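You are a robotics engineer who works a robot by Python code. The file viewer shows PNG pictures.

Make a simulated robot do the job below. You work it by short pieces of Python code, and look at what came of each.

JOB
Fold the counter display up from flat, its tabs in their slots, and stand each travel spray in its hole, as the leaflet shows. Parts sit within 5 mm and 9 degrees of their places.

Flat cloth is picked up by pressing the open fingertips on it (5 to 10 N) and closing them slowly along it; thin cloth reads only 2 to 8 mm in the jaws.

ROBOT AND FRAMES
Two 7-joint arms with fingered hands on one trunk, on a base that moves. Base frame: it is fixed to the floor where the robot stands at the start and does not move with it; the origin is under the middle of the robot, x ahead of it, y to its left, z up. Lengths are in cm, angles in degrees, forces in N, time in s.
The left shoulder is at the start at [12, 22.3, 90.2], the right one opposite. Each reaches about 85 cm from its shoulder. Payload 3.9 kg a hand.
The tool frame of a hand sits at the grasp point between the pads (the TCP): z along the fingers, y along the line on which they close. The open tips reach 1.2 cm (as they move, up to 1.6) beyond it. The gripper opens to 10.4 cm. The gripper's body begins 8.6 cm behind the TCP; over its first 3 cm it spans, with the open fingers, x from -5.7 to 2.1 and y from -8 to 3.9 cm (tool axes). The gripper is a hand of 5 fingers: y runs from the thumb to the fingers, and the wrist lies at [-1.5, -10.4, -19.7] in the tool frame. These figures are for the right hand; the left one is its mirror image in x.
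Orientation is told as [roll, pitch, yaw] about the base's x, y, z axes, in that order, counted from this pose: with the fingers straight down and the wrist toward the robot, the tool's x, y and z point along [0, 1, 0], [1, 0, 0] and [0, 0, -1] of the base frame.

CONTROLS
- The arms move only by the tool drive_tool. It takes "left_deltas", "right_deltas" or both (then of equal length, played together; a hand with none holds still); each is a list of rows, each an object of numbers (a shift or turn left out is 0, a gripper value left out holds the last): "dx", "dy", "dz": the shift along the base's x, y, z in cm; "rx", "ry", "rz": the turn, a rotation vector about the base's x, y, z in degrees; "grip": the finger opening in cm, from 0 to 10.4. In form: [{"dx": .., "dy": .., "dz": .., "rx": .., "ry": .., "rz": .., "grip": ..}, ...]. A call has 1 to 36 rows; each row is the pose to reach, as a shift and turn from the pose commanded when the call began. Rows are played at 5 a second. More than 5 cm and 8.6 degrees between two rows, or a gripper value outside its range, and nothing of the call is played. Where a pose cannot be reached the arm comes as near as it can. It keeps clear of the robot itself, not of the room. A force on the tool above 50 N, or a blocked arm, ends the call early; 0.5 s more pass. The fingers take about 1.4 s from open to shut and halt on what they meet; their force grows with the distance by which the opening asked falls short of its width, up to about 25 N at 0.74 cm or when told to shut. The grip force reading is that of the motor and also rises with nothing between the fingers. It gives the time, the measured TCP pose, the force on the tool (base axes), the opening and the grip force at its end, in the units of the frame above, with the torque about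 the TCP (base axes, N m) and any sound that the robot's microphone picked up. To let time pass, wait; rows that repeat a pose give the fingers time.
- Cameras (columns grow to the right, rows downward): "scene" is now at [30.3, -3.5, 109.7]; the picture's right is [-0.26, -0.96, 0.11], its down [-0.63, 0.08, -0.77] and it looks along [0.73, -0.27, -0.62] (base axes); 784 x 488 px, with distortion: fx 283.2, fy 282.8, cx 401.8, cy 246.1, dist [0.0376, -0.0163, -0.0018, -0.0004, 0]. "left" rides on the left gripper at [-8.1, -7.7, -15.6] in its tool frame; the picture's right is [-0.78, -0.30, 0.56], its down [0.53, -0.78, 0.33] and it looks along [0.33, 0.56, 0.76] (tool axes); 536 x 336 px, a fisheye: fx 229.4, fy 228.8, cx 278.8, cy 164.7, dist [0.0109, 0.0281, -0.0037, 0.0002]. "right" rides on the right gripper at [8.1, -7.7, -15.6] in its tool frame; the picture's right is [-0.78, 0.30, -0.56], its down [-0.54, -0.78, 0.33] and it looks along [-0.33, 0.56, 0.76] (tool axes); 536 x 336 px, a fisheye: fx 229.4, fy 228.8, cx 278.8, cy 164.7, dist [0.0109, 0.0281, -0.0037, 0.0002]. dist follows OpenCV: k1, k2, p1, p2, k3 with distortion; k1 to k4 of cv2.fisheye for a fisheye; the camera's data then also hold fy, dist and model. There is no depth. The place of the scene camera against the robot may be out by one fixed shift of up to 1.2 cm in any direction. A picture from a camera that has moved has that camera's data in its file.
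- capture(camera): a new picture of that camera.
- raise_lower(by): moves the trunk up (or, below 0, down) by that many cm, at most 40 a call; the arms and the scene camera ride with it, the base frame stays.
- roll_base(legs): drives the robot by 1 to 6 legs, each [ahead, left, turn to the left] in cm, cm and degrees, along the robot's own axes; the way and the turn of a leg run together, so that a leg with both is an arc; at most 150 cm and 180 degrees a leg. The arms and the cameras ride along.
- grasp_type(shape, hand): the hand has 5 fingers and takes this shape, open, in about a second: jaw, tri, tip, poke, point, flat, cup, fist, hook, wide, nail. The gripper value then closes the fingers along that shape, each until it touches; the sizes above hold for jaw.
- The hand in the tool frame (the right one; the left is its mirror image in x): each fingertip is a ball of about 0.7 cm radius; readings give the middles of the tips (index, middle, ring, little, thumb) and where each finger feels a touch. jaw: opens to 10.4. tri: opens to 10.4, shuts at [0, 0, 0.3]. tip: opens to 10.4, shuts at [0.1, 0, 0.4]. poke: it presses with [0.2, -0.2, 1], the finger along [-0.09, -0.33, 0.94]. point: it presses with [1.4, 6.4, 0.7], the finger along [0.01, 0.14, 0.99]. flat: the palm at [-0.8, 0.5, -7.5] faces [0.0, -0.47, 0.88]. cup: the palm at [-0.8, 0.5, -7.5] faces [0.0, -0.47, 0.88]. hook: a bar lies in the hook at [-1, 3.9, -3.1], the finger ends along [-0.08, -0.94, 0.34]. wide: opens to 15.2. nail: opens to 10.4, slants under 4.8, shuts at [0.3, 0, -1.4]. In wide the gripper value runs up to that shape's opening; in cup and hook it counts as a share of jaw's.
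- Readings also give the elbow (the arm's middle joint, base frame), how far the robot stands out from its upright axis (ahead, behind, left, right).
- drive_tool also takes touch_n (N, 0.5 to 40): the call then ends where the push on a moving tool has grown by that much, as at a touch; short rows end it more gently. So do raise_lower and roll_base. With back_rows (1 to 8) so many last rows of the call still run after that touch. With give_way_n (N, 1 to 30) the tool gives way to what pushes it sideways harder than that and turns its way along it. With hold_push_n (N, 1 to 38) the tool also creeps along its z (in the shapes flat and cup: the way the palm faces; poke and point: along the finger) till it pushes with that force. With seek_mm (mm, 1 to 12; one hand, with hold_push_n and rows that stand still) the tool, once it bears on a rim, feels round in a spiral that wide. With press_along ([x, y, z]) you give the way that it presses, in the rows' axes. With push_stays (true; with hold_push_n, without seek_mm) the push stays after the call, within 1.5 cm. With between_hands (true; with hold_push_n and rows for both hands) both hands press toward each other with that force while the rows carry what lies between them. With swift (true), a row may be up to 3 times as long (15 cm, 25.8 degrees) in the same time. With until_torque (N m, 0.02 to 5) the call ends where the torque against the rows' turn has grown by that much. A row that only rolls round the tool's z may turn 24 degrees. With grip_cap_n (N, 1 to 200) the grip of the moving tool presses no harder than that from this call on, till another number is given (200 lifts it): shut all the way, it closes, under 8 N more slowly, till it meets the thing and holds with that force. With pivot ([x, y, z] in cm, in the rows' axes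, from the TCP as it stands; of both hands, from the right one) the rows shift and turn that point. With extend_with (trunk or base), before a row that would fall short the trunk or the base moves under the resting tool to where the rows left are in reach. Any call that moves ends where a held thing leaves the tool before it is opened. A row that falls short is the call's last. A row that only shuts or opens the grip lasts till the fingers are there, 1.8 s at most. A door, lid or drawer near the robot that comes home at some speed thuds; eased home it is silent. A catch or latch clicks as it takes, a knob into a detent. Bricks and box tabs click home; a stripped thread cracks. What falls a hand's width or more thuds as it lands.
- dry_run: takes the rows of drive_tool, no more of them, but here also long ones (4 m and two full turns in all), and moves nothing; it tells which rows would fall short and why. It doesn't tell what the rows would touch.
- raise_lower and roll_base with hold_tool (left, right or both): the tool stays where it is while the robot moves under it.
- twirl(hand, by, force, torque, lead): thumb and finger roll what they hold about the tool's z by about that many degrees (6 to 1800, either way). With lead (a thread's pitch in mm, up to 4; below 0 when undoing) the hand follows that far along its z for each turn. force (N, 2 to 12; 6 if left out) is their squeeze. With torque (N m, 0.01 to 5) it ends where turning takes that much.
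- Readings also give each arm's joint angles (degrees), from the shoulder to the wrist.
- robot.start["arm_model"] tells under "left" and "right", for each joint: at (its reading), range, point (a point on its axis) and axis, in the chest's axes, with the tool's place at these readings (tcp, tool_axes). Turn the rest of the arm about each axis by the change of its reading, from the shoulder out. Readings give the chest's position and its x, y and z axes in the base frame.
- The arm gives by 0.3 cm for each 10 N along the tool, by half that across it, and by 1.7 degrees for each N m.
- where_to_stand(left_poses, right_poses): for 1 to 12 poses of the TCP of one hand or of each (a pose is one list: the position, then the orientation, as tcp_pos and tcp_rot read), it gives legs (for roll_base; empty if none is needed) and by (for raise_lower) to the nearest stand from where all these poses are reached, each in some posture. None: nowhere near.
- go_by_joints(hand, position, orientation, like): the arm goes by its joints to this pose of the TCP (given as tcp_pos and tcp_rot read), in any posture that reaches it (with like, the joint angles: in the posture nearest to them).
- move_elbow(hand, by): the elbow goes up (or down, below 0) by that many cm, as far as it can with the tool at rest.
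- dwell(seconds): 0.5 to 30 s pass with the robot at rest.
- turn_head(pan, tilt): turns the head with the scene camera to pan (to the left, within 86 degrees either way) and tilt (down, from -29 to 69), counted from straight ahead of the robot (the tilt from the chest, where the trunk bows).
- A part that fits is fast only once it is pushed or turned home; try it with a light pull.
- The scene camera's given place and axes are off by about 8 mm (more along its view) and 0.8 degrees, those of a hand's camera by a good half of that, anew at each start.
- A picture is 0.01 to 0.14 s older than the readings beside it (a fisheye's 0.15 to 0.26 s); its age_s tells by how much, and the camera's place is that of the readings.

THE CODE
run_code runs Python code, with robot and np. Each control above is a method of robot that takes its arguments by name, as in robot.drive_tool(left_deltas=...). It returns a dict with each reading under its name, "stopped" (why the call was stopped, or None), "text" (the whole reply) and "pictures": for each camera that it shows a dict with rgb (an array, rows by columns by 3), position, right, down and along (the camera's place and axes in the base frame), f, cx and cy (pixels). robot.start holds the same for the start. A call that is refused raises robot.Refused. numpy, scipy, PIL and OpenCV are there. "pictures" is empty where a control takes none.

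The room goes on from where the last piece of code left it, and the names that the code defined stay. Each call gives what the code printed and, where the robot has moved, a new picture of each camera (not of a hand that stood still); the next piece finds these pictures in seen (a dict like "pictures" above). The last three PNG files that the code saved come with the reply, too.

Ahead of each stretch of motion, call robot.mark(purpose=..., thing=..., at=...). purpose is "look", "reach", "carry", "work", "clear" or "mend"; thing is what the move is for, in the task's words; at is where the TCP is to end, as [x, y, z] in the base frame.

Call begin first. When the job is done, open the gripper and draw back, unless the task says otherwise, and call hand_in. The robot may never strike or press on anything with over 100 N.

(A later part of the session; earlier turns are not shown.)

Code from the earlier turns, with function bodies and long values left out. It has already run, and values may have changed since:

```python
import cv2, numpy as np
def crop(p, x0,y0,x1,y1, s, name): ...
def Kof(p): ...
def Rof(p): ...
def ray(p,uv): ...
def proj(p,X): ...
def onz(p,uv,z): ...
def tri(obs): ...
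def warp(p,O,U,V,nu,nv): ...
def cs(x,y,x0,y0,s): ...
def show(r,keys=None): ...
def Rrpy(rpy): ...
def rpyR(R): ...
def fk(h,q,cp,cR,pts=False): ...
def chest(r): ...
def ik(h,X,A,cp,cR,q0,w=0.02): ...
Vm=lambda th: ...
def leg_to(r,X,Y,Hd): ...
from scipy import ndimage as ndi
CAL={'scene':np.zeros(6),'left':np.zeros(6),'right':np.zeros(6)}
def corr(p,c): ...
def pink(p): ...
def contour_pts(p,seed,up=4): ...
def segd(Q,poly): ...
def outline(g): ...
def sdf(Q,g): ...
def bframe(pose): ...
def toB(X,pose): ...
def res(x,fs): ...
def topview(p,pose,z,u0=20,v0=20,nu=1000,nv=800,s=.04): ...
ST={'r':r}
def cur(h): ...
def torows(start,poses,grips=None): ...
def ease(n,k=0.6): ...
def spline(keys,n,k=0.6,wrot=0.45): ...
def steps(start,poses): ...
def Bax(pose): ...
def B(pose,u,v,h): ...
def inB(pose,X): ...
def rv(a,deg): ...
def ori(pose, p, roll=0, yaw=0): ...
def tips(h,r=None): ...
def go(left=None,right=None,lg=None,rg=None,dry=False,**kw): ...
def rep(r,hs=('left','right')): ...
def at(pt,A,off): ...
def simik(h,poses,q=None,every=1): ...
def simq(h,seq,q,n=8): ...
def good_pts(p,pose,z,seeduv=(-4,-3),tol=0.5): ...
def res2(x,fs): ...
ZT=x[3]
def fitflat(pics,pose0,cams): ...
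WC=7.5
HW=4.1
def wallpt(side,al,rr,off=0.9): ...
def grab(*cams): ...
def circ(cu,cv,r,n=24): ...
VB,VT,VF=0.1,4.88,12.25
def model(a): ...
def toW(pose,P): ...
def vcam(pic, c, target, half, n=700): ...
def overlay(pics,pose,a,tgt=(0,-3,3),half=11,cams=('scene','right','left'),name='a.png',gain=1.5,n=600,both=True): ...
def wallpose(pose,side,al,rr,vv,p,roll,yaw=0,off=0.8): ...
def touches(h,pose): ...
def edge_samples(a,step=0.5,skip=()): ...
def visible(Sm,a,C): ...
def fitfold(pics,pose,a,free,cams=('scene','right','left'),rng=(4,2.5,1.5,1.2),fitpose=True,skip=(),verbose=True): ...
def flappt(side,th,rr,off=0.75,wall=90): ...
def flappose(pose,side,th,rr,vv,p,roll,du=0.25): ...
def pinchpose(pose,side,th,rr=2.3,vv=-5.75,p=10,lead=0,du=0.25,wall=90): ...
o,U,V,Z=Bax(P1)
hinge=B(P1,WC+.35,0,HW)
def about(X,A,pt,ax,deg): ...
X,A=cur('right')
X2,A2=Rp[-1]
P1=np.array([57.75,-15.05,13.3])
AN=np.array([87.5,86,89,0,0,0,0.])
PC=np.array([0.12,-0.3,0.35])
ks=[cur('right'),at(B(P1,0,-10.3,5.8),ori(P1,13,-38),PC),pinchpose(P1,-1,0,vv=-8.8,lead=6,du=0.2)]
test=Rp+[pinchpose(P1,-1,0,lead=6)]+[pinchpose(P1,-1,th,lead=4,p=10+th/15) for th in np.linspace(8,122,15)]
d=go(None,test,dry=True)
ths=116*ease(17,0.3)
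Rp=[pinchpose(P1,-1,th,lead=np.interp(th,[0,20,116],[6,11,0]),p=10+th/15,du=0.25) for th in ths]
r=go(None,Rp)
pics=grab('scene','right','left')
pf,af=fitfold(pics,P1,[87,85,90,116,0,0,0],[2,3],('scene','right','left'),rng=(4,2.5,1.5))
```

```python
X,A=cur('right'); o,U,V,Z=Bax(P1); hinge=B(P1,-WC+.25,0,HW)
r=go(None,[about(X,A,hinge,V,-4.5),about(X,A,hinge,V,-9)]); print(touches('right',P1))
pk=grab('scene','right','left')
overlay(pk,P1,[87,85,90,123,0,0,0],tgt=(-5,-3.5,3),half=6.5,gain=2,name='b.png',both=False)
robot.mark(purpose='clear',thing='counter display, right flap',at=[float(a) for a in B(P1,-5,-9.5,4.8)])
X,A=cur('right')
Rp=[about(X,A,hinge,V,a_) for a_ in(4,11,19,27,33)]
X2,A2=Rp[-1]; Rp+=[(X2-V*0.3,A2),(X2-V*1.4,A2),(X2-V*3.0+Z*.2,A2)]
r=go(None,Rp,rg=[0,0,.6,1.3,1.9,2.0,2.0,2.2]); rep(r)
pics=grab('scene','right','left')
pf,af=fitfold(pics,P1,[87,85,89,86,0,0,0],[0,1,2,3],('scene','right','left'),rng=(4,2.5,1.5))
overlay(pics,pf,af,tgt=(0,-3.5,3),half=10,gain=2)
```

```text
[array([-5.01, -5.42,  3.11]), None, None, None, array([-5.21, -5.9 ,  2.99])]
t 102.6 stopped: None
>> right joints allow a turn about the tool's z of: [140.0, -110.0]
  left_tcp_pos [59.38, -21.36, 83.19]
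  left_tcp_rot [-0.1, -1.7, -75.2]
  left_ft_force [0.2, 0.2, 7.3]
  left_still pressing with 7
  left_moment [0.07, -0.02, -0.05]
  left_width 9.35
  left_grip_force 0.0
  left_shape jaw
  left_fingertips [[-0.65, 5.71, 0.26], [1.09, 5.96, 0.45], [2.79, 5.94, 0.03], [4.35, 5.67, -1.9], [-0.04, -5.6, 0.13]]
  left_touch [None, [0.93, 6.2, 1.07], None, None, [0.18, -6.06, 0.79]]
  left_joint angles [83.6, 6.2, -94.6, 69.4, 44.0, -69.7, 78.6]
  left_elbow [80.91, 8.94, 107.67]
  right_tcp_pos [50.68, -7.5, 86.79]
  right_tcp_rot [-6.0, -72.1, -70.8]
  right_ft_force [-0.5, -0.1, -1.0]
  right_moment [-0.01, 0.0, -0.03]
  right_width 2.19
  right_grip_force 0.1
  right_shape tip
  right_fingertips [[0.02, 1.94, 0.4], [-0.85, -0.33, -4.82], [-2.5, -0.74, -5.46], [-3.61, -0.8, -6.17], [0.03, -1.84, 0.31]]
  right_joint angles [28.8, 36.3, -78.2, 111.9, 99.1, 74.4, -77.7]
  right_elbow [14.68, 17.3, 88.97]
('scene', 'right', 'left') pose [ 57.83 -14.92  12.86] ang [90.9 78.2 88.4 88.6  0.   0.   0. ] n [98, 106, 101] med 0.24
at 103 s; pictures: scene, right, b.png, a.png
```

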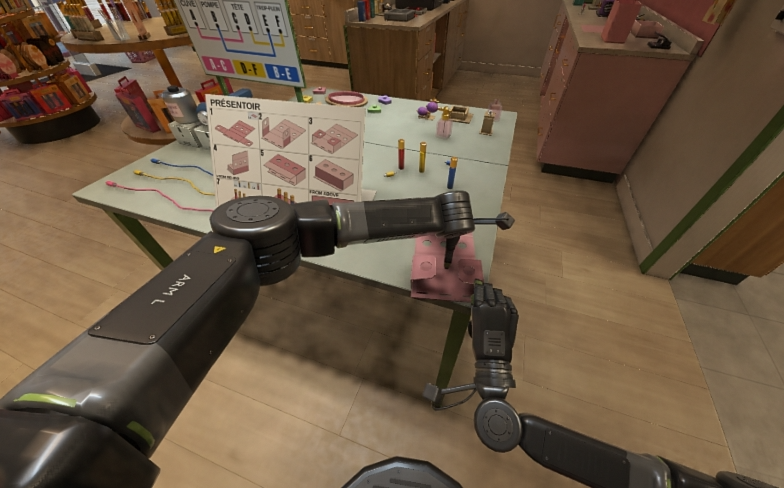

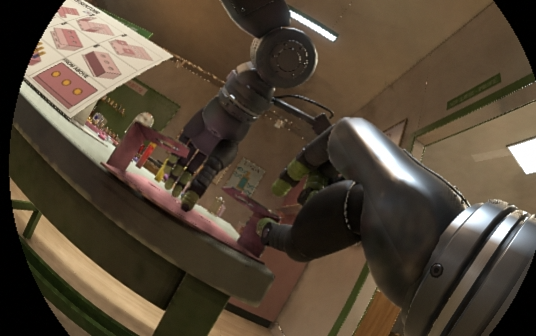

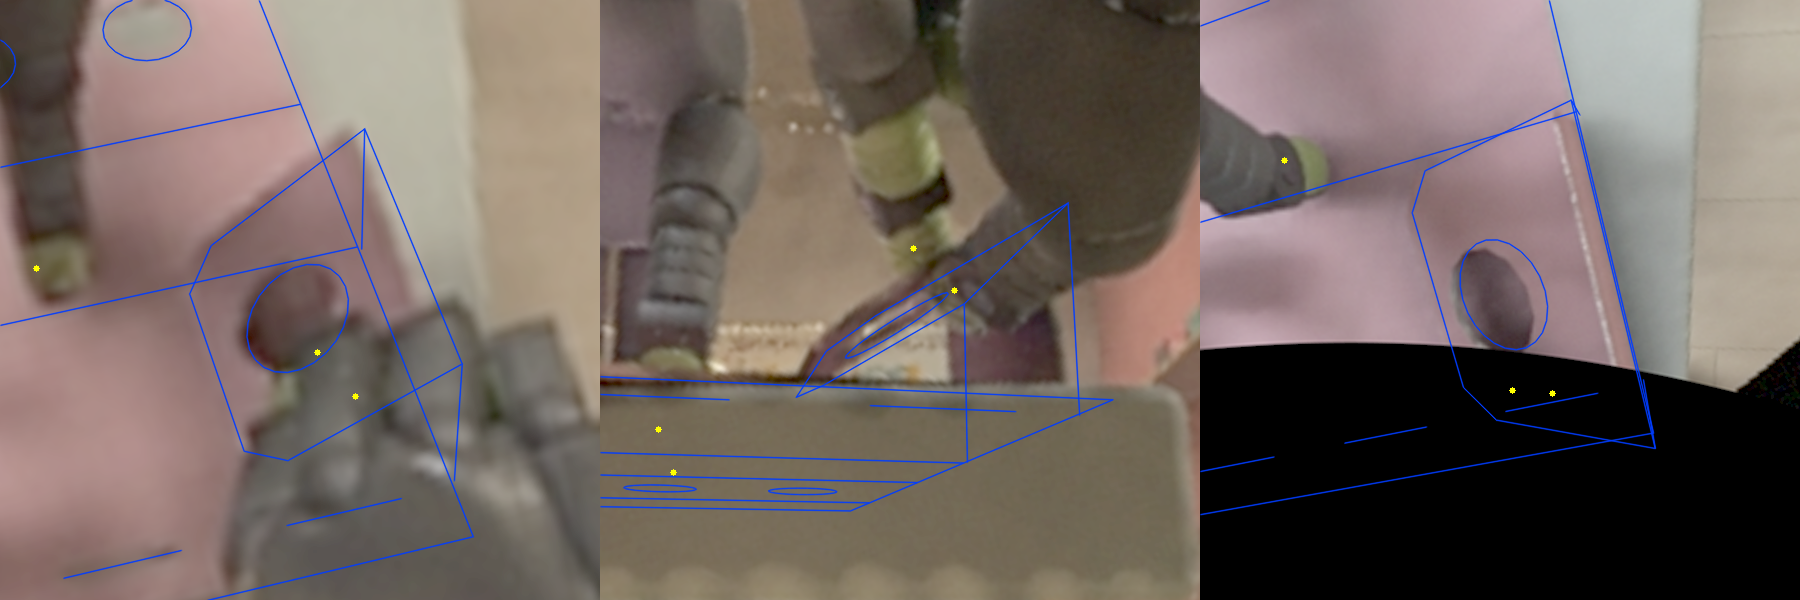

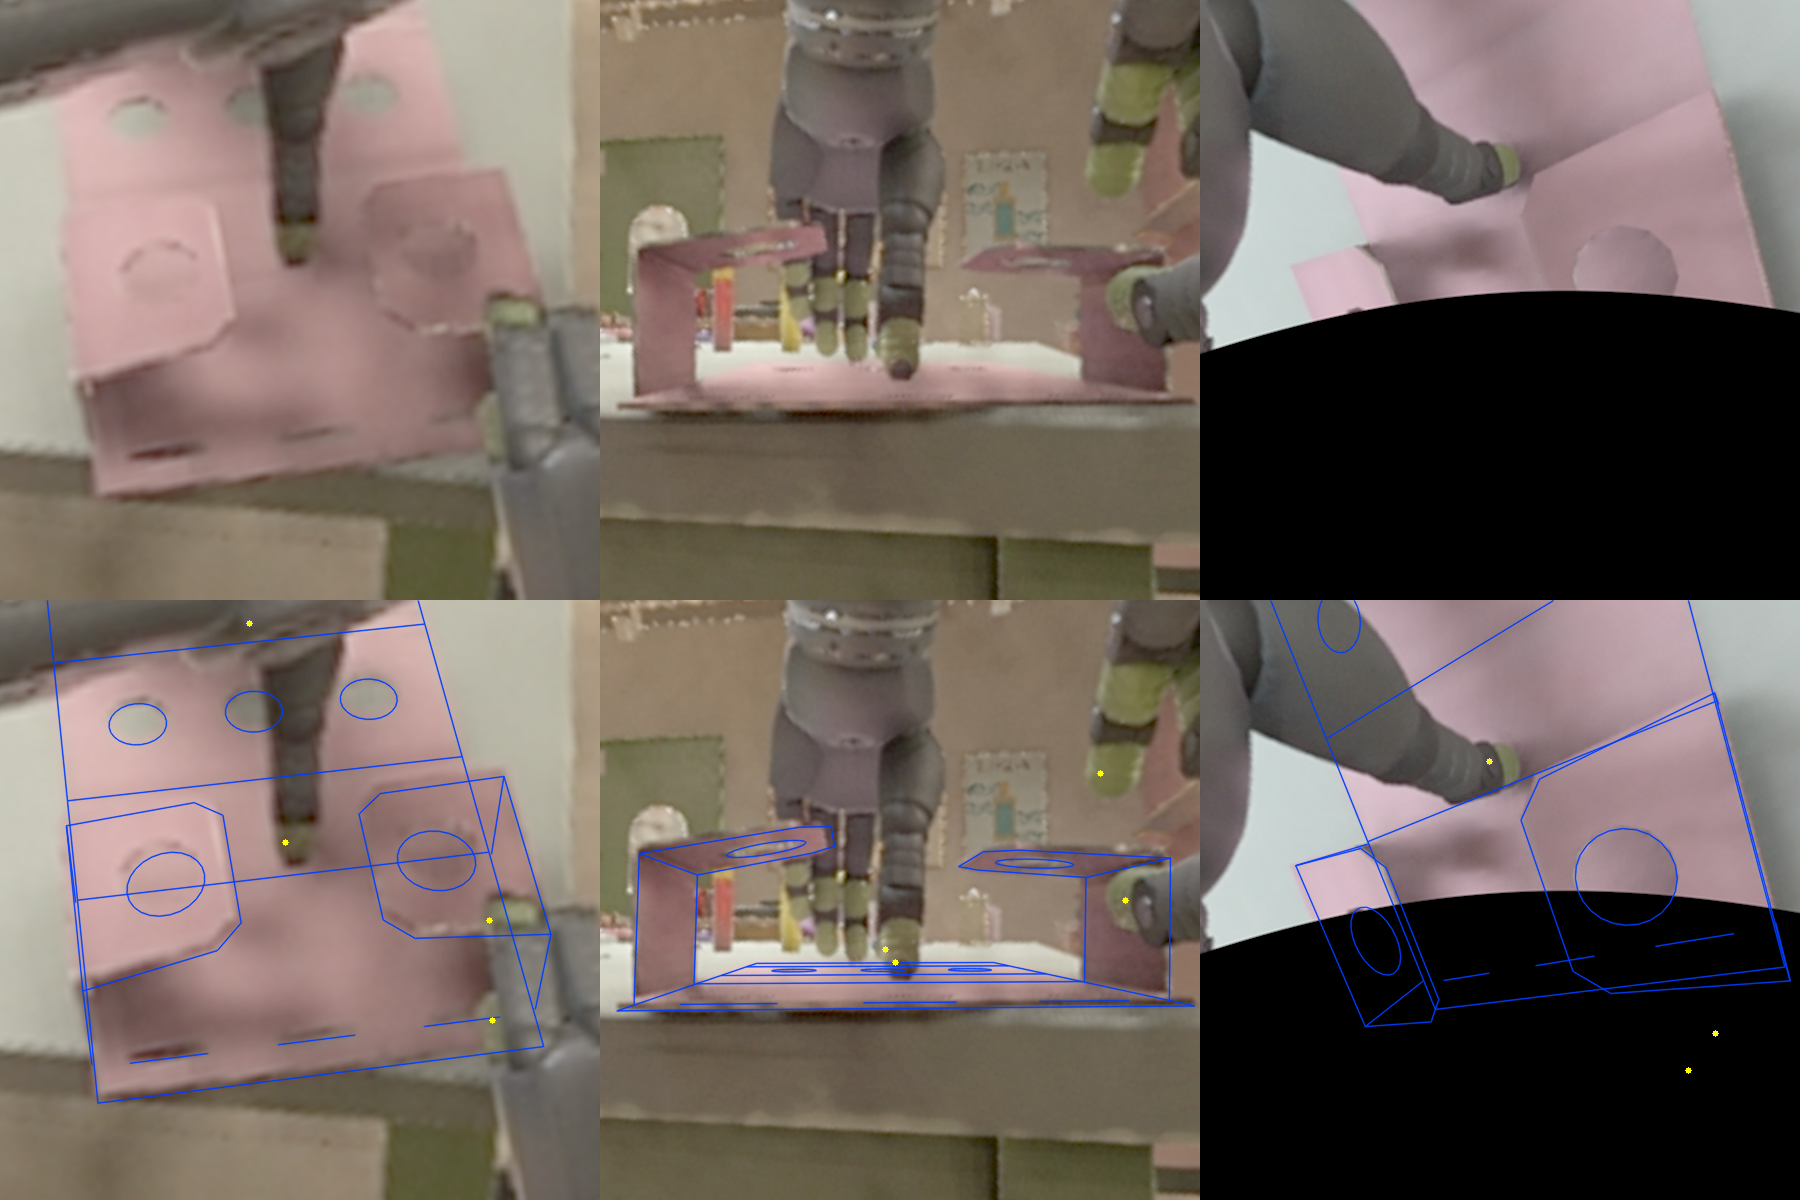

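```python
P1=pf; AN=np.array([90,80,88.7,88.5,0,0,0.])
P2=np.array([54.0,-17.9,-10.])
X,A=cur('left'); xb=inB(P1,X); o,U,V,Z=Bax(P1)
Lp=[]
for t in ease(12,1.0):
    ps=P1+(P2-P1)*t
    Lp.append((B(ps,*xb),rv(Z,(P2-P1)[2]*t)@rv(U,0.8)@A))
d=go(Lp,dry=True); assert 'every row' in d['text']
robot.mark(purpose='work',thing='counter display: slide its long flap over the table edge',at=[float(a) for a in Lp[-1][0]])
r=go(Lp,hold_push_n=7,push_stays=True); rep(r,['left'])
pics=grab('scene','right','left')
pf,af=fitfold(pics,P2+[0,.5,1],AN,[],('scene','left'),rng=(8,5,3,1.5))
overlay(pics,pf,af,tgt=(0,3,1),half=15,gain=1.5)
```

```text
every row is in reach
left fingertips at the last pose, as now bent (base frame): [[51.5, -30.0, 82.6], [53.2, -30.3, 82.5], [54.9, -30.7, 82.9], [56.4, -30.5, 84.8], [53.6, -18.8, 82.6]]
t 107.9 stopped: None
>> left joints allow a turn about the tool's z of: [50.0, -40.0]
  left_tcp_pos [53.07, -24.51, 83.28]
  left_tcp_rot [0.0, -1.3, -97.7]
  left_ft_force [3.4, 1.0, 7.8]
  left_still pressing with 7
  left_moment [-0.38, -0.07, 0.2]
  left_width 9.44
  left_grip_force 0.1
  left_shape jaw
  left_fingertips [[-0.65, 5.71, 0.26], [1.15, 5.77, 0.38], [2.79, 5.94, 0.03], [4.35, 5.67, -1.9], [-0.12, -5.63, 0.23]]
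  left_touch [None, [0.95, 6.04, 1.25], None, None, [-0.1, -5.67, 0.89]]
  left_joint angles [82.5, -2.3, -91.5, 53.5, 52.8, -54.2, 49.6]
  left_elbow [76.31, 8.29, 107.13]
('scene', 'left') pose [ 54.26 -17.55  -5.36] ang [90.  80.  88.7 88.5  0.   0.   0. ] n [96, 94] med 0.37
at 108 s; pictures: scene, left, a.png
```

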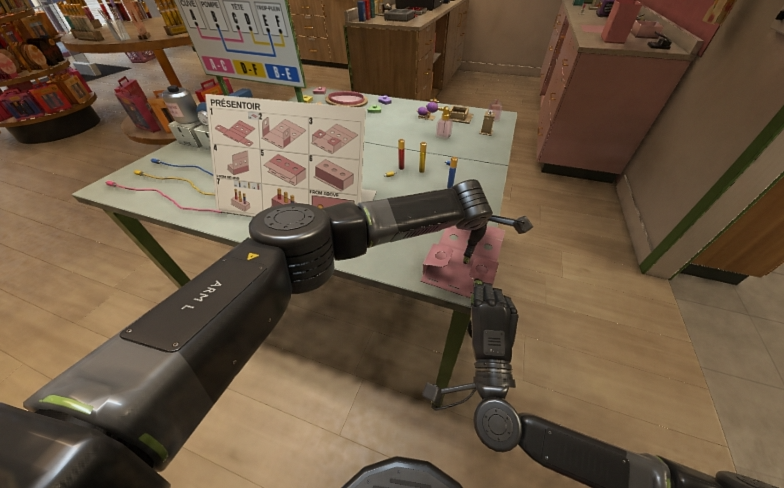

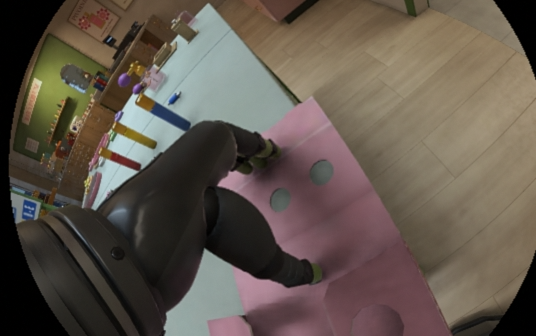

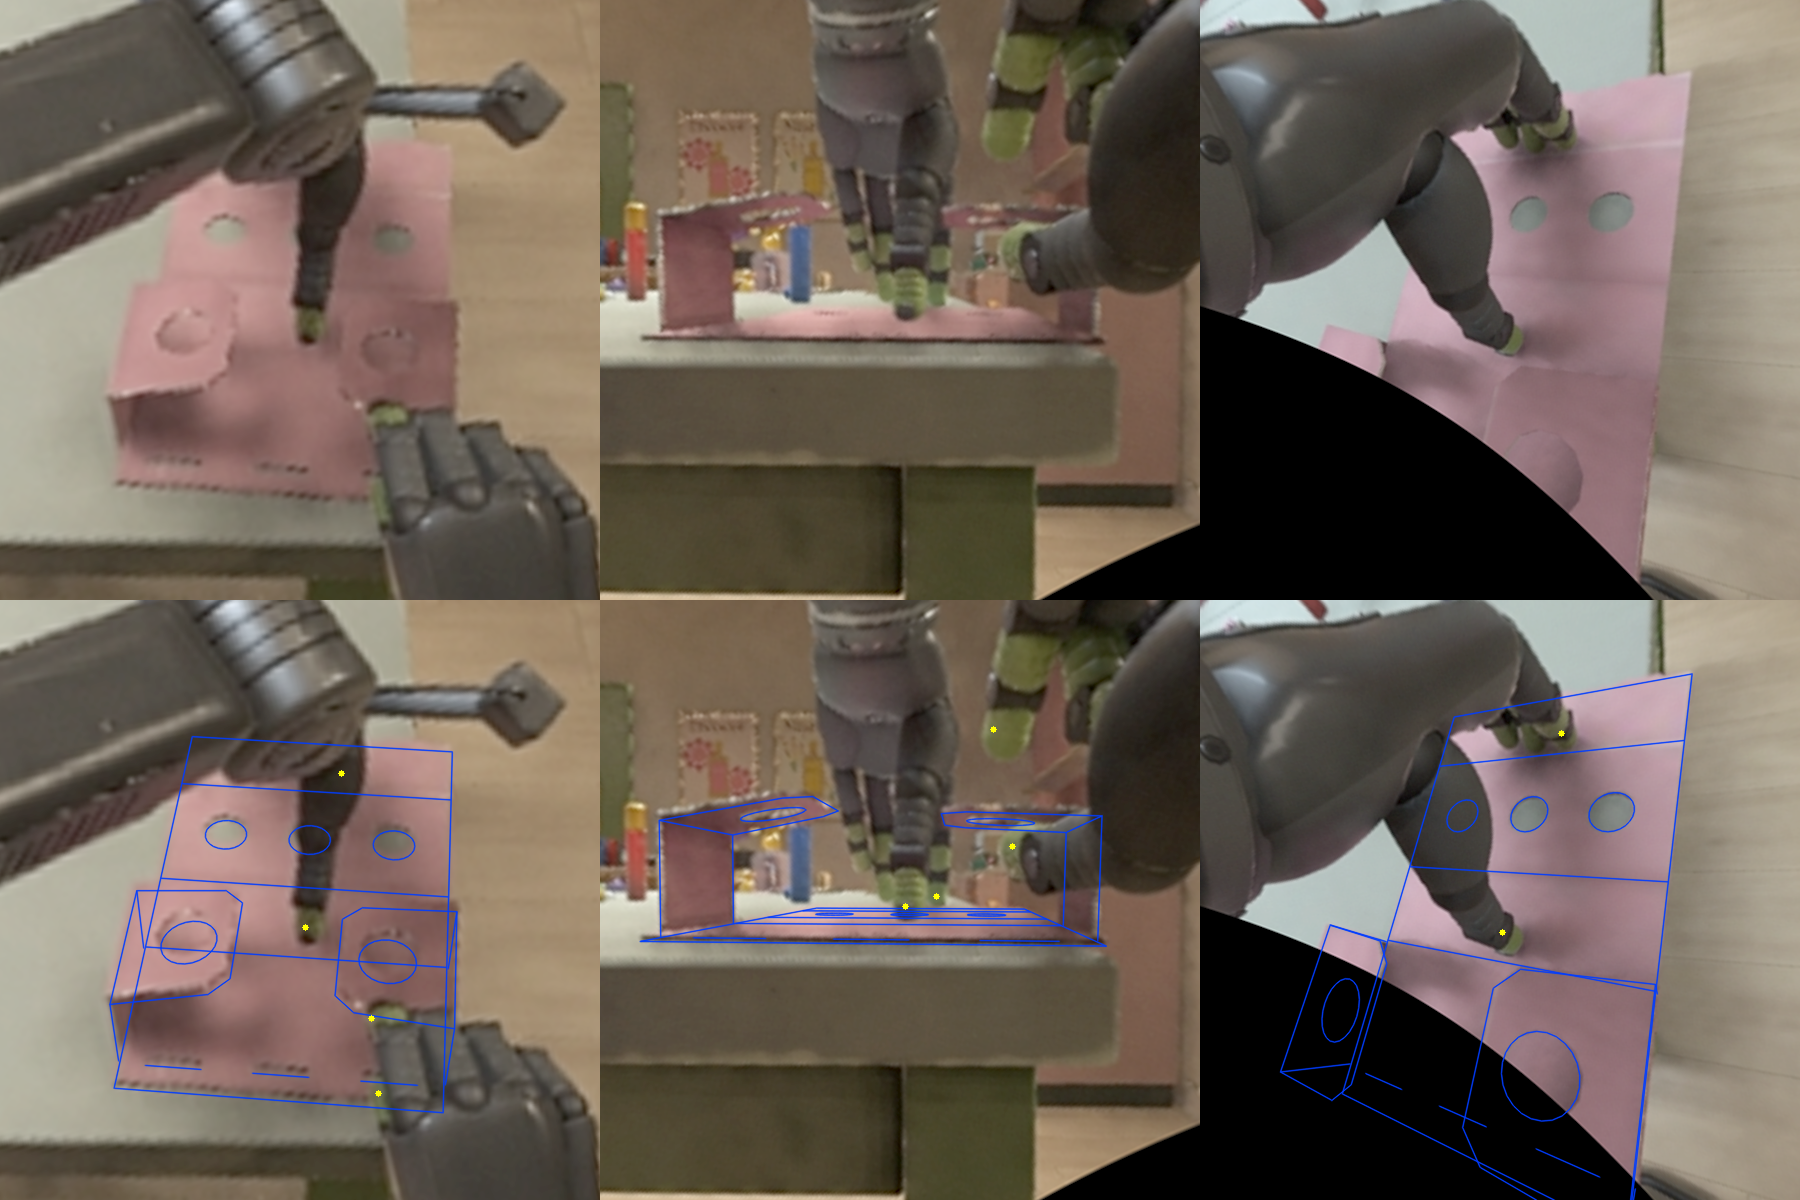

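```python
Pa=pf.copy(); P2=np.array([53.55,-17.55,-8.2])
X,A=cur('left'); xb=inB(Pa,X)
Lp=[(B(Pa+(P2-Pa)*t,*xb),rv(Z,(P2-Pa)[2]*t)@A) for t in ease(4,1.0)]
r=go(Lp,hold_push_n=7,push_stays=True); rep(r,['left'])
pics=grab('scene','right','left')
pf,af=fitfold(pics,P2+[0,0,1],AN,[],('scene','left'),rng=(5,3,1.5))
P2=pf
# table edge in the present calibration
for c in('scene','left'):
    im=warp(corr(pics[c],CAL[c]),[50,-36,ZT-.15],[-.02,0,0],[0,-.1,0],250,100).astype(float)
    pr=ndi.gaussian_filter1d((im[...,0]-im[...,1])[10:60].mean(0),4,order=1); print(c,'edge x at y -39.5:',50-.02*np.argmax(pr))
print(B(P2,-7.43,10,0))
```

```text
t 111.5 stopped: None
>> left joints allow a turn about the tool's z of: [50.0, -40.0]
  left_tcp_pos [51.98, -24.44, 83.16]
  left_tcp_rot [0.1, -1.3, -100.5]
  left_ft_force [2.3, 1.3, 7.5]
  left_still pressing with 7
  left_moment [-0.29, -0.04, 0.14]
  left_width 9.37
  left_grip_force 0.1
  left_shape jaw
  left_fingertips [[-0.65, 5.71, 0.26], [1.16, 5.92, 0.37], [2.79, 5.94, 0.03], [4.35, 5.67, -1.9], [-0.09, -5.62, 0.04]]
  left_touch [None, [0.9, 6.2, 1.16], None, None, [-0.38, -6.07, 0.91]]
  left_joint angles [82.2, -3.5, -91.1, 52.1, 54.0, -53.0, 45.9]
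  left_elbow [75.36, 8.36, 106.96]
('scene', 'left') pose [ 53.71 -17.61  -6.69] ang [90.  80.  88.7 88.5  0.   0.   0. ] n [95, 87] med 0.33
scene edge x at y -39.5: 47.26
left edge x at y -39.5: 46.28
[ 45.16 -26.68  82.19]
at 112 s; pictures: scene, left
```

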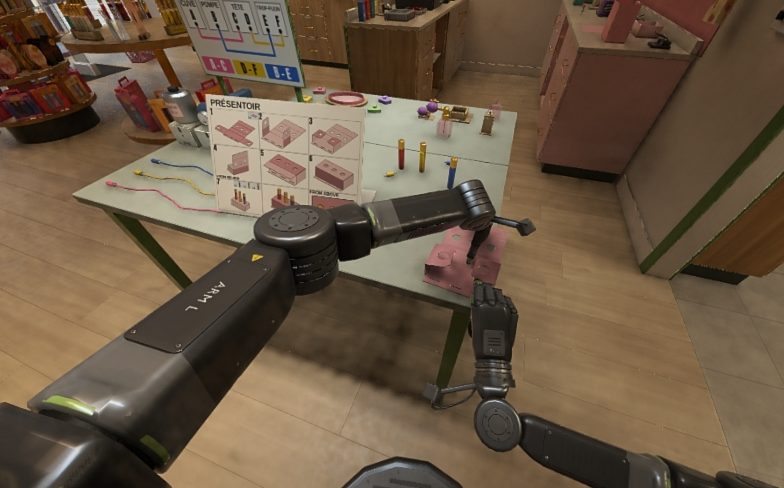

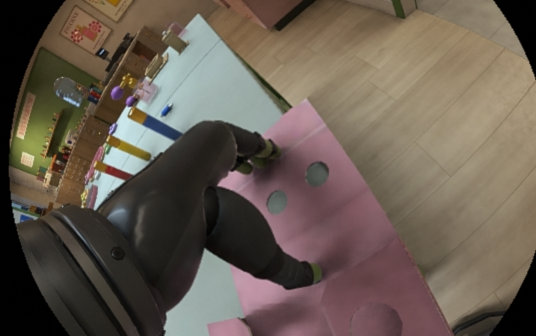

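```python
HB=VT-VB
def lidpt(be,th,r2=5.25,off=0.95):
    b=np.radians(be); a=b+np.radians(th)
    return VB+HB*np.cos(b)+r2*np.cos(a)+off*np.sin(a), HB*np.sin(b)+r2*np.sin(a)-off*np.cos(a)
def lidpose(pose,be,th,uu=-6.0,r2=5.25,off=0.95):
    v_,h_=lidpt(be,th,r2,off); s_=be+th
    return at(B(pose,uu,v_,h_),ori(pose,np.interp(s_,[0,90,180],[0,20,35]),np.interp(s_,[0,10,90,180],[-95,-92,-15,10]),np.interp(s_,[0,90,180],[88,90,80])),PC)
Rpre=at(B(P2,-10.5,10,-1.9),ori(P2,0,-95,88),PC)
X,A=cur('right')
ks=[cur('right'),at(B(P2,-9.5,-11.2,4.6),ori(P2,14,-18,30),PC),at(B(P2,-15,-2,2.5),ori(P2,6,-58,62),PC),at(B(P2,-13.5,8,-1.2),ori(P2,0,-88,84),PC),Rpre]
RP=spline(ks,22,k=0.6); print(steps(cur('right'),RP))
sweep=[lidpose(P2,b,0) for b in(0,15,30,45,60,75,90)]+[lidpose(P2,90,t) for t in(15,30,45,60,75,90)]
d=go(None,RP+sweep,dry=True)
q=simik('right',RP+sweep,every=3)
LC=np.array([0,-0.8,0.3])
Lhold=at(B(P2,-0.3,-5.0,0.7),ori(P2,47),LC)
X,A=cur('left')
ksl=[cur('left'),(X+[0,1.5,7.5],A),at(B(P2,0,-5,9),ori(P2,62),LC),at(B(P2,-0.3,-6.0,3),ori(P2,47),LC),Lhold]
LP=spline(ksl,18); d=go(LP,None,dry=True); q=simik('left',LP,every=3)
```

```text
(np.float64(1.9964591594611034), np.float64(6.638155311831029))
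every row is in reach
right fingertips at the last pose, as now bent (base frame): [[49.5, -11.9, 89.5], [44.1, -10.9, 90.9], [42.9, -12.2, 91.3], [42.0, -13.0, 91.8], [47.3, -11.7, 86.6]]
2 [ 27.  42. -79. 115.  96.  75. -65.] 0.0 [11.51 18.52 89.99]
5 [ 25.  49. -79. 115.  93.  75. -43.] 0.0 [ 8.23 19.54 92.3 ]
8 [ 28.  57. -79. 113.  93.  68. -14.] 0.0 [ 5.22 19.49 95.89]
11 [ 33.  59. -79. 101.  89.  60.  20.] 0.0 [ 4.89 18.14 97.45]
14 [ 41.  56. -82.  89.  84.  49.  50.] 0.0 [ 6.27 15.62 97.82]
17 [ 51.  51. -89.  73.  73.  41.  82.] 0.0 [ 9.04 11.88 98.37]
20 [ 59.  44. -98.  60.  64.  40. 106.] 0.0 [12.54  8.44 99.06]
23 [ 64.  38. -99.  58.  61.  40. 106.] 0.0 [15.47  6.25 99.69]
26 [ 68.  40. -98.  56.  45.  60.  82.] 0.0 [ 14.76   5.74 101.54]
29 [ 71.  50. -96.  75.  32.  57.  55.] 0.0 [ 10.24   7.61 104.35]
32 [ 69.  57. -95.  91.  30.  43.  38.] 0.0 [  7.04  10.22 105.06]
every row is in reach
left fingertips at the last pose, as now bent (base frame): [[52.7, -17.2, 87.0], [54.4, -17.5, 87.0], [56.1, -17.6, 87.4], [57.7, -16.2, 88.6], [54.2, -8.8, 79.5]]
2 [ 86.  -2. -89.  56.  56. -57.  46.] 0.0 [ 76.41   8.06 109.  ]
5 [ 89.   2. -89.  65.  55. -61.  51.] 0.0 [ 78.42   8.11 110.67]
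8 [ 86.  13. -91.  94.  31. -67.  74.] 0.0 [ 84.82   9.96 108.88]
11 [ 80.  18. -94. 110.   8. -75.  87.] 0.0 [ 87.5   11.73 105.83]
14 [  71.   19. -102.  108.  -18.  -76.   98.] 0.0 [ 87.24  13.45 100.8 ]
17 [  68.   17. -104.  102.  -23.  -73.  102.] 0.0 [86.41 13.84 99.21]
at 115 s; pictures: scene
```

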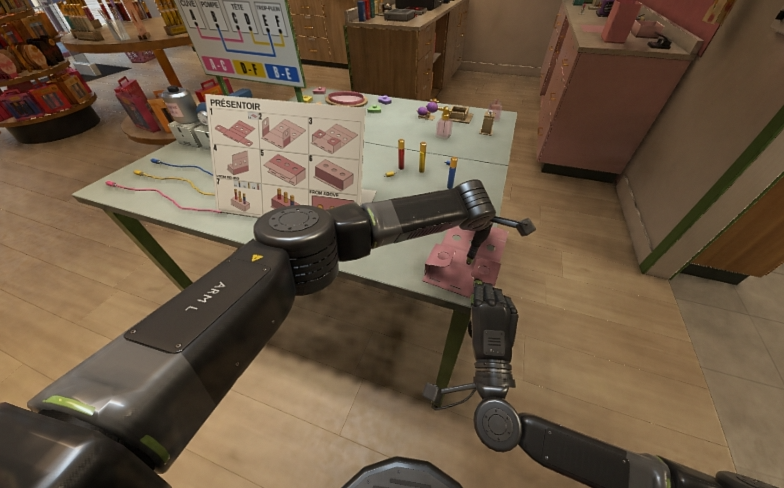

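```python
X,A=cur('left')
mid=at(B(P2,-14,-4,3),ori(P2,7,-52,57),PC)
RP=spline([cur('right'),at(B(P2,-9.5,-11.2,4.6),ori(P2,14,-18,30),PC),mid],11,k=0.5)
LP=spline([cur('left'),(X+[0,0.2,2],A),(X+[0.4,3,8.5],A)],11,k=0.8); print(steps(cur('right'),RP))
robot.mark(purpose='reach',thing='counter display, back wall',at=[float(a) for a in Rpre[0]])
r=go(LP,RP,rg=[2.0,2.0]+list(np.linspace(1.8,0.1,7))+[0.1]*2); print(r['stopped'])
r=robot.grasp_type(shape='tip',hand='left'); ST['r']=r
RP=spline([cur('right'),at(B(P2,-13,7,-1.2),ori(P2,0,-88,84),PC),at(B(P2,-8.6,10,-1.7),ori(P2,0,-95,88),PC)],16,k=0.8)
ksl=[cur('left'),at(B(P2,0,-3.5,10),ori(P2,66),LC),at(B(P2,-0.3,-6.8,5.5),ori(P2,50),LC),at(B(P2,-0.3,-6.3,2.6),ori(P2,47),LC)]
LP=spline(ksl,16,k=0.8); print(steps(cur('right'),RP),steps(cur('left'),LP))
r=go(LP,RP,lg=list(np.linspace(9,0,8))+[0]*8,rg=[0]*16,grip_cap_n=8); rep(r)
print(inB(P2,tips('left')),inB(P2,tips('right')))
pics=grab('scene','right','left')
pf,af=fitfold(pics,P2,AN,[],('scene','left','right'),rng=(5,3,1.5))
overlay(pics,pf,af,tgt=(-2,1,1),half=13,gain=1.5)
```

```text
(np.float64(1.614853197125237), np.float64(7.183107877703156))
None
(np.float64(1.492824324992725), np.float64(4.626726863867793)) (np.float64(1.545236193842452), np.float64(4.0101139538422945))
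t 123.2 stopped: None
>> left joints allow a turn about the tool's z of: [190.0, -100.0]
>> right joints allow a turn about the tool's z of: [40.0, -30.0]
  left_tcp_pos [54.18, -11.61, 85.55]
  left_tcp_rot [0.2, -42.8, -96.7]
  left_ft_force [0.7, -0.3, 0.5]
  left_moment [0.01, -0.05, 0.0]
  left_width 0.0
  left_grip_force 7.7
  left_shape tip
  left_fingertips [[-0.23, 0.17, 0.41], [0.92, -0.22, -5.75], [2.5, -0.62, -6.41], [3.69, -0.58, -7.03], [-0.01, -0.75, 0.28]]
  left_joint angles [71.4, 18.0, -105.4, 107.7, -20.5, -77.1, 101.5]
  left_elbow [86.89, 13.28, 101.06]
  right_tcp_pos [43.9, -26.72, 80.35]
  right_tcp_rot [90.2, 5.1, -98.4]
  right_ft_force [-0.5, 0.6, 0.4]
  right_moment [-0.01, -0.02, -0.03]
  right_width 0.0
  right_grip_force 8.4
  right_shape tip
  right_fingertips [[0.17, 0.27, 0.36], [-0.79, -0.24, -5.76], [-2.63, -0.54, -6.39], [-3.72, -0.72, -6.86], [-0.06, -0.6, 0.39]]
  right_joint angles [59.8, 40.3, -96.4, 59.1, 62.1, 36.0, 108.4]
  right_elbow [14.25, 7.51, 98.27]
[[ -0.46  -5.61   3.17]
 [  0.67 -10.09   7.43]
 [  2.25 -10.83   7.65]
 [  3.44 -11.23   8.13]
 [ -0.24  -6.38   2.64]] [[ -8.33  10.48  -1.7 ]
 [-14.42   9.7   -2.63]
 [-15.03   9.22  -4.44]
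 [-15.49   8.93  -5.51]
 [ -8.27   9.6   -1.85]]
('scene', 'left', 'right') pose [ 53.66 -17.63  -6.77] ang [90.  80.  88.7 88.5  0.   0.   0. ] n [123, 41, 47] med 0.33
at 123 s; pictures: scene, right, left, a.png
```

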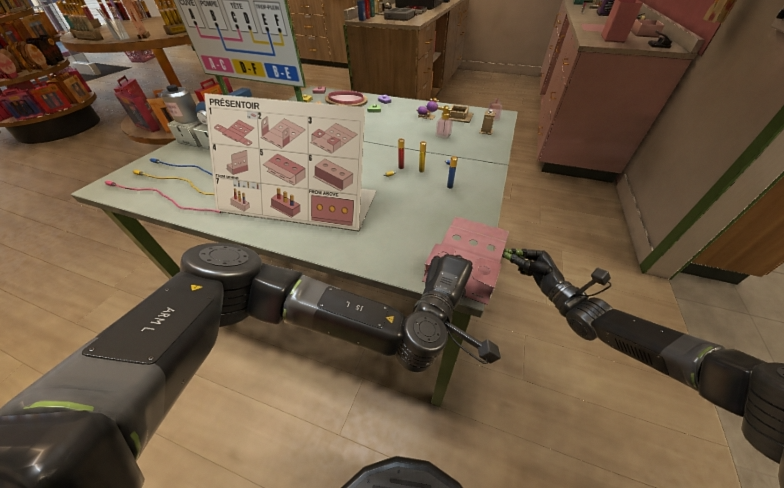

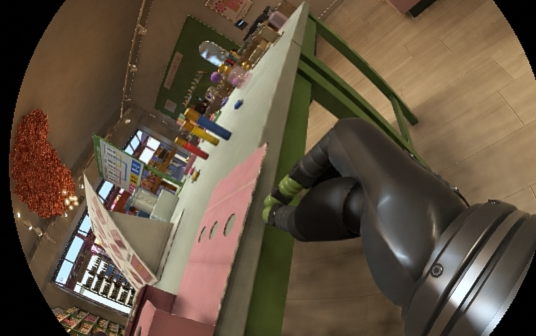

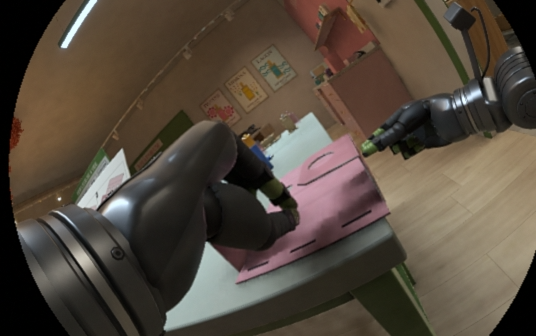

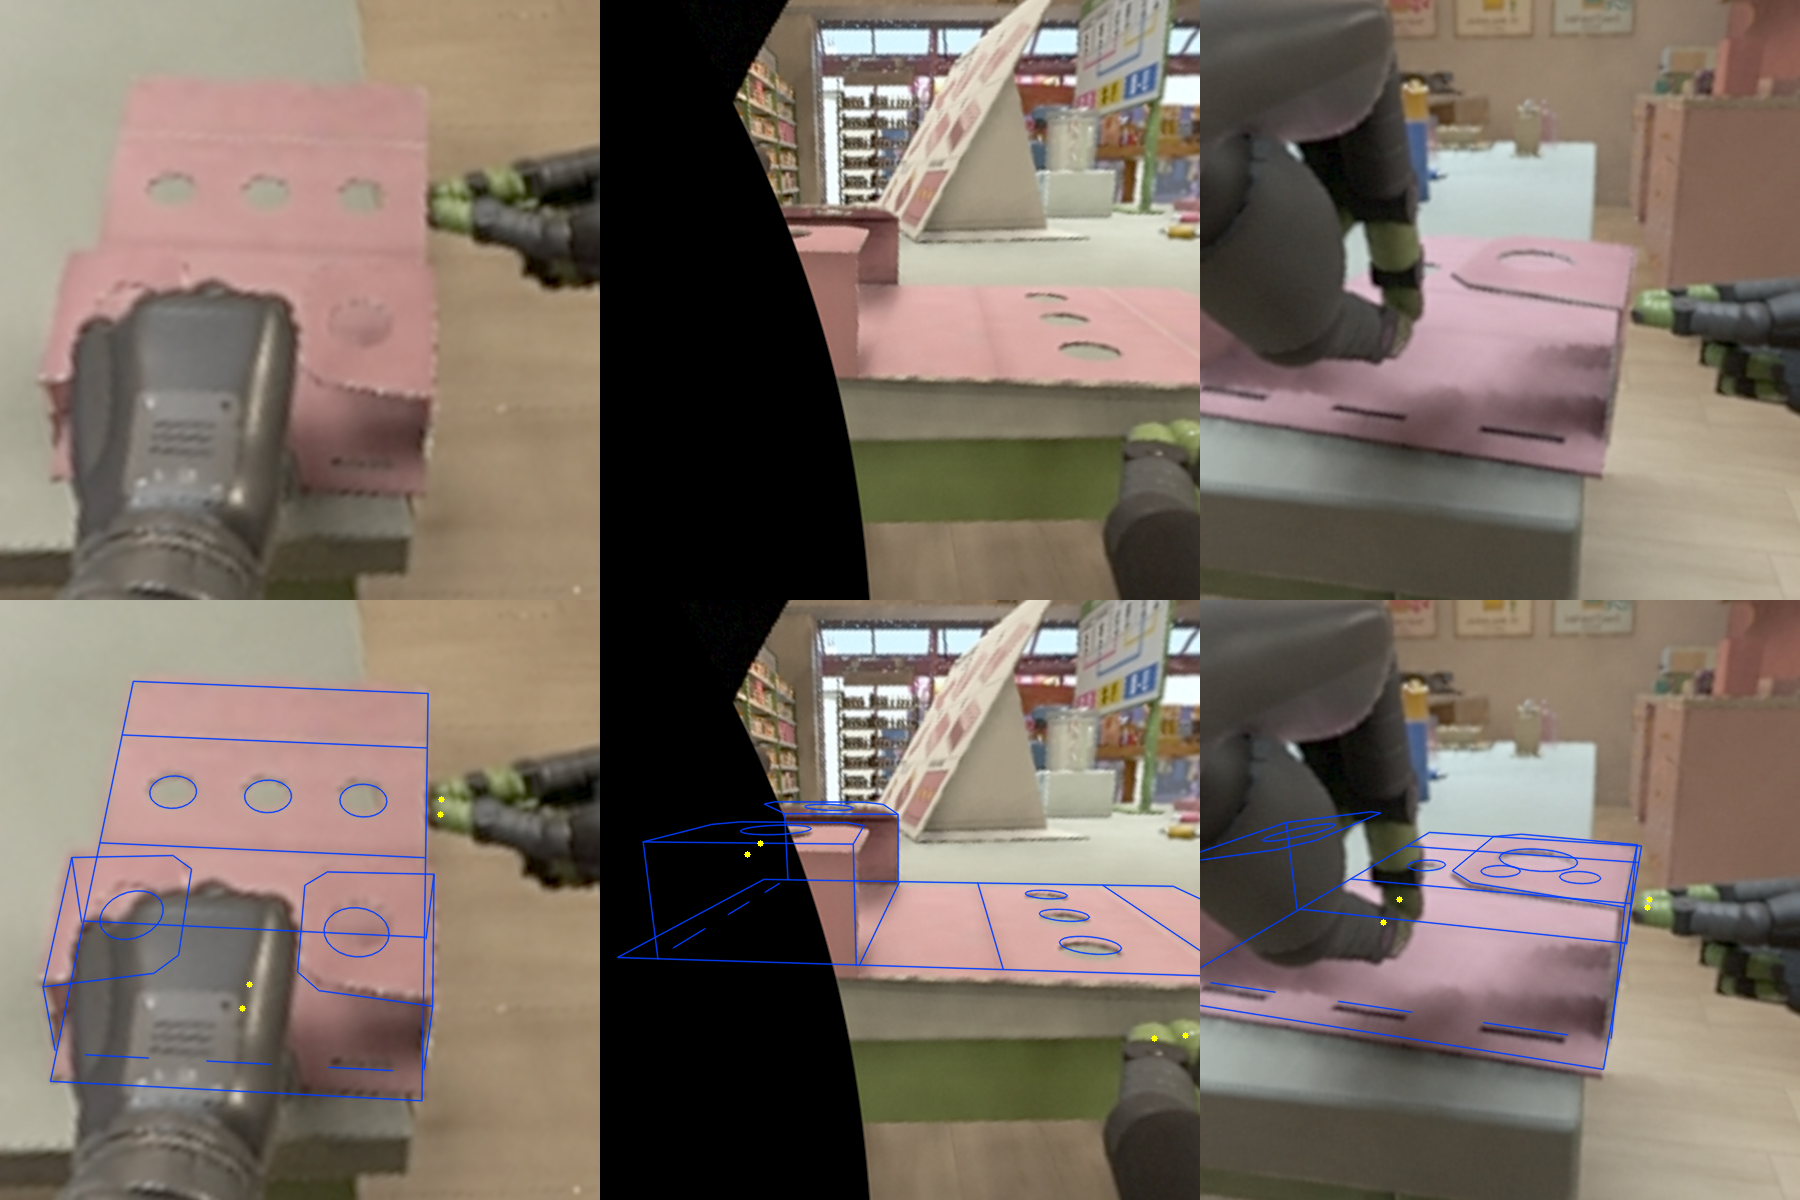

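```python
P2=np.array([53.68,-17.62,-6.75]); o,U,V,Z=Bax(P2)
X,A=cur('left')
robot.mark(purpose='work',thing='counter display: hold its floor down',at=[float(a) for a in X+V*1.7-Z*2])
r=go([(X+V*1.7*t,A) for t in(.35,.75,1,1,1,1,1,1,1,1)],hold_push_n=7,press_along=[0,0,-1],push_stays=True); rep(r,['left']); print(inB(P2,tips('left')))
assert r['left_ft_force'][2]>4
robot.mark(purpose='work',thing='counter display: fold the back wall up',at=[float(a) for a in lidpose(P2,90,0)[0]])
k1=at(B(P2,-6.15,10,-1.6),ori(P2,0,-95,88),PC)
Rp=spline([cur('right'),k1],3,k=.3)+[lidpose(P2,b,0,uu=np.interp(b,[0,12,25],[-6.15,-6.15,-5.8])) for b in np.r_[0,4,9,np.linspace(15,88,12)]]
print(steps(cur('right'),Rp))
r=go(None,Rp); rep(r); print(inB(P2,tips('right')),touches('right',P2))
pics=grab('scene','right','left')
pf,af=fitfold(pics,P2,np.r_[AN[:4],88,0,0],[4,5],('scene','left','right'),rng=(6,4,2.5,1.5))
overlay(pics,pf,af,tgt=(-2,-1,7),half=13,gain=1.5)
```

```text
t 126.0 stopped: None
>> left joints allow a turn about the tool's z of: [200.0, -120.0]
  left_tcp_pos [53.75, -13.26, 83.53]
  left_tcp_rot [-0.1, -42.8, -96.7]
  left_ft_force [-0.1, 1.8, 6.9]
  left_mean force [-0.03, 1.27, 3.41]
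  left_still pressing with 7
  left_moment [0.06, 0.03, -0.01]
  left_width 0.0
  left_grip_force 7.6
  left_shape tip
  left_fingertips [[-0.18, 0.34, 0.41], [0.97, -0.19, -5.85], [2.51, -0.44, -6.52], [3.69, -0.64, -7.11], [0.06, -0.49, 0.18]]
  left_joint angles [69.5, 16.6, -105.1, 102.0, -22.5, -73.3, 103.0]
  left_elbow [86.45, 13.31, 99.71]
[[-0.62 -3.81  1.27]
 [ 0.53 -8.45  5.5 ]
 [ 2.07 -9.09  5.82]
 [ 3.25 -9.64  6.11]
 [-0.38 -4.58  0.87]]
(np.float64(1.214116771450025), np.float64(6.589940963830878))
t 130.2 stopped: None
>> right joints allow a turn about the tool's z of: [60.0, -360.0]
  left_tcp_pos [53.78, -13.41, 83.48]
  left_tcp_rot [0.0, -43.1, -96.6]
  left_ft_force [1.3, 2.1, 6.3]
  left_still pressing with 7
  left_moment [0.03, 0.01, 0.04]
  left_width 0.0
  left_grip_force 7.9
  left_shape tip
  left_fingertips [[0.03, 0.4, 0.37], [0.97, -0.19, -5.85], [2.51, -0.44, -6.52], [3.69, -0.64, -7.11], [0.11, -0.4, 0.2]]
  left_joint angles [69.1, 16.5, -104.9, 101.6, -22.9, -73.1, 103.1]
  left_elbow [86.29, 13.4, 99.89]
  right_tcp_pos [47.47, -18.71, 92.62]
  right_tcp_rot [42.2, -64.5, -46.2]
  right_ft_force [-0.6, -0.9, 0.8]
  right_moment [0.02, 0.01, 0.0]
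  right_width 0.0
  right_grip_force 3.0
  right_shape tip
  right_fingertips [[0.17, 0.27, 0.36], [-0.85, -0.35, -5.31], [-2.48, -0.67, -6.04], [-3.6, -0.83, -6.59], [-0.25, -0.68, 0.43]]
  right_joint angles [69.6, 45.9, -95.3, 67.3, 33.6, 60.9, 61.5]
  right_elbow [12.19, 6.7, 103.37]
[[ -5.61   1.69  10.61]
 [-11.17   3.03  11.56]
 [-11.96   4.57  11.03]
 [-12.54   5.65  10.74]
 [ -5.86   1.83   9.6 ]] []
('scene', 'left', 'right') pose [ 53.71 -18.22  -6.27] ang [90.  80.  88.7 88.5 83.9  8.4  0. ] n [119, 23, 95] med 0.3
at 130 s; pictures: scene, right, left, a.png
```

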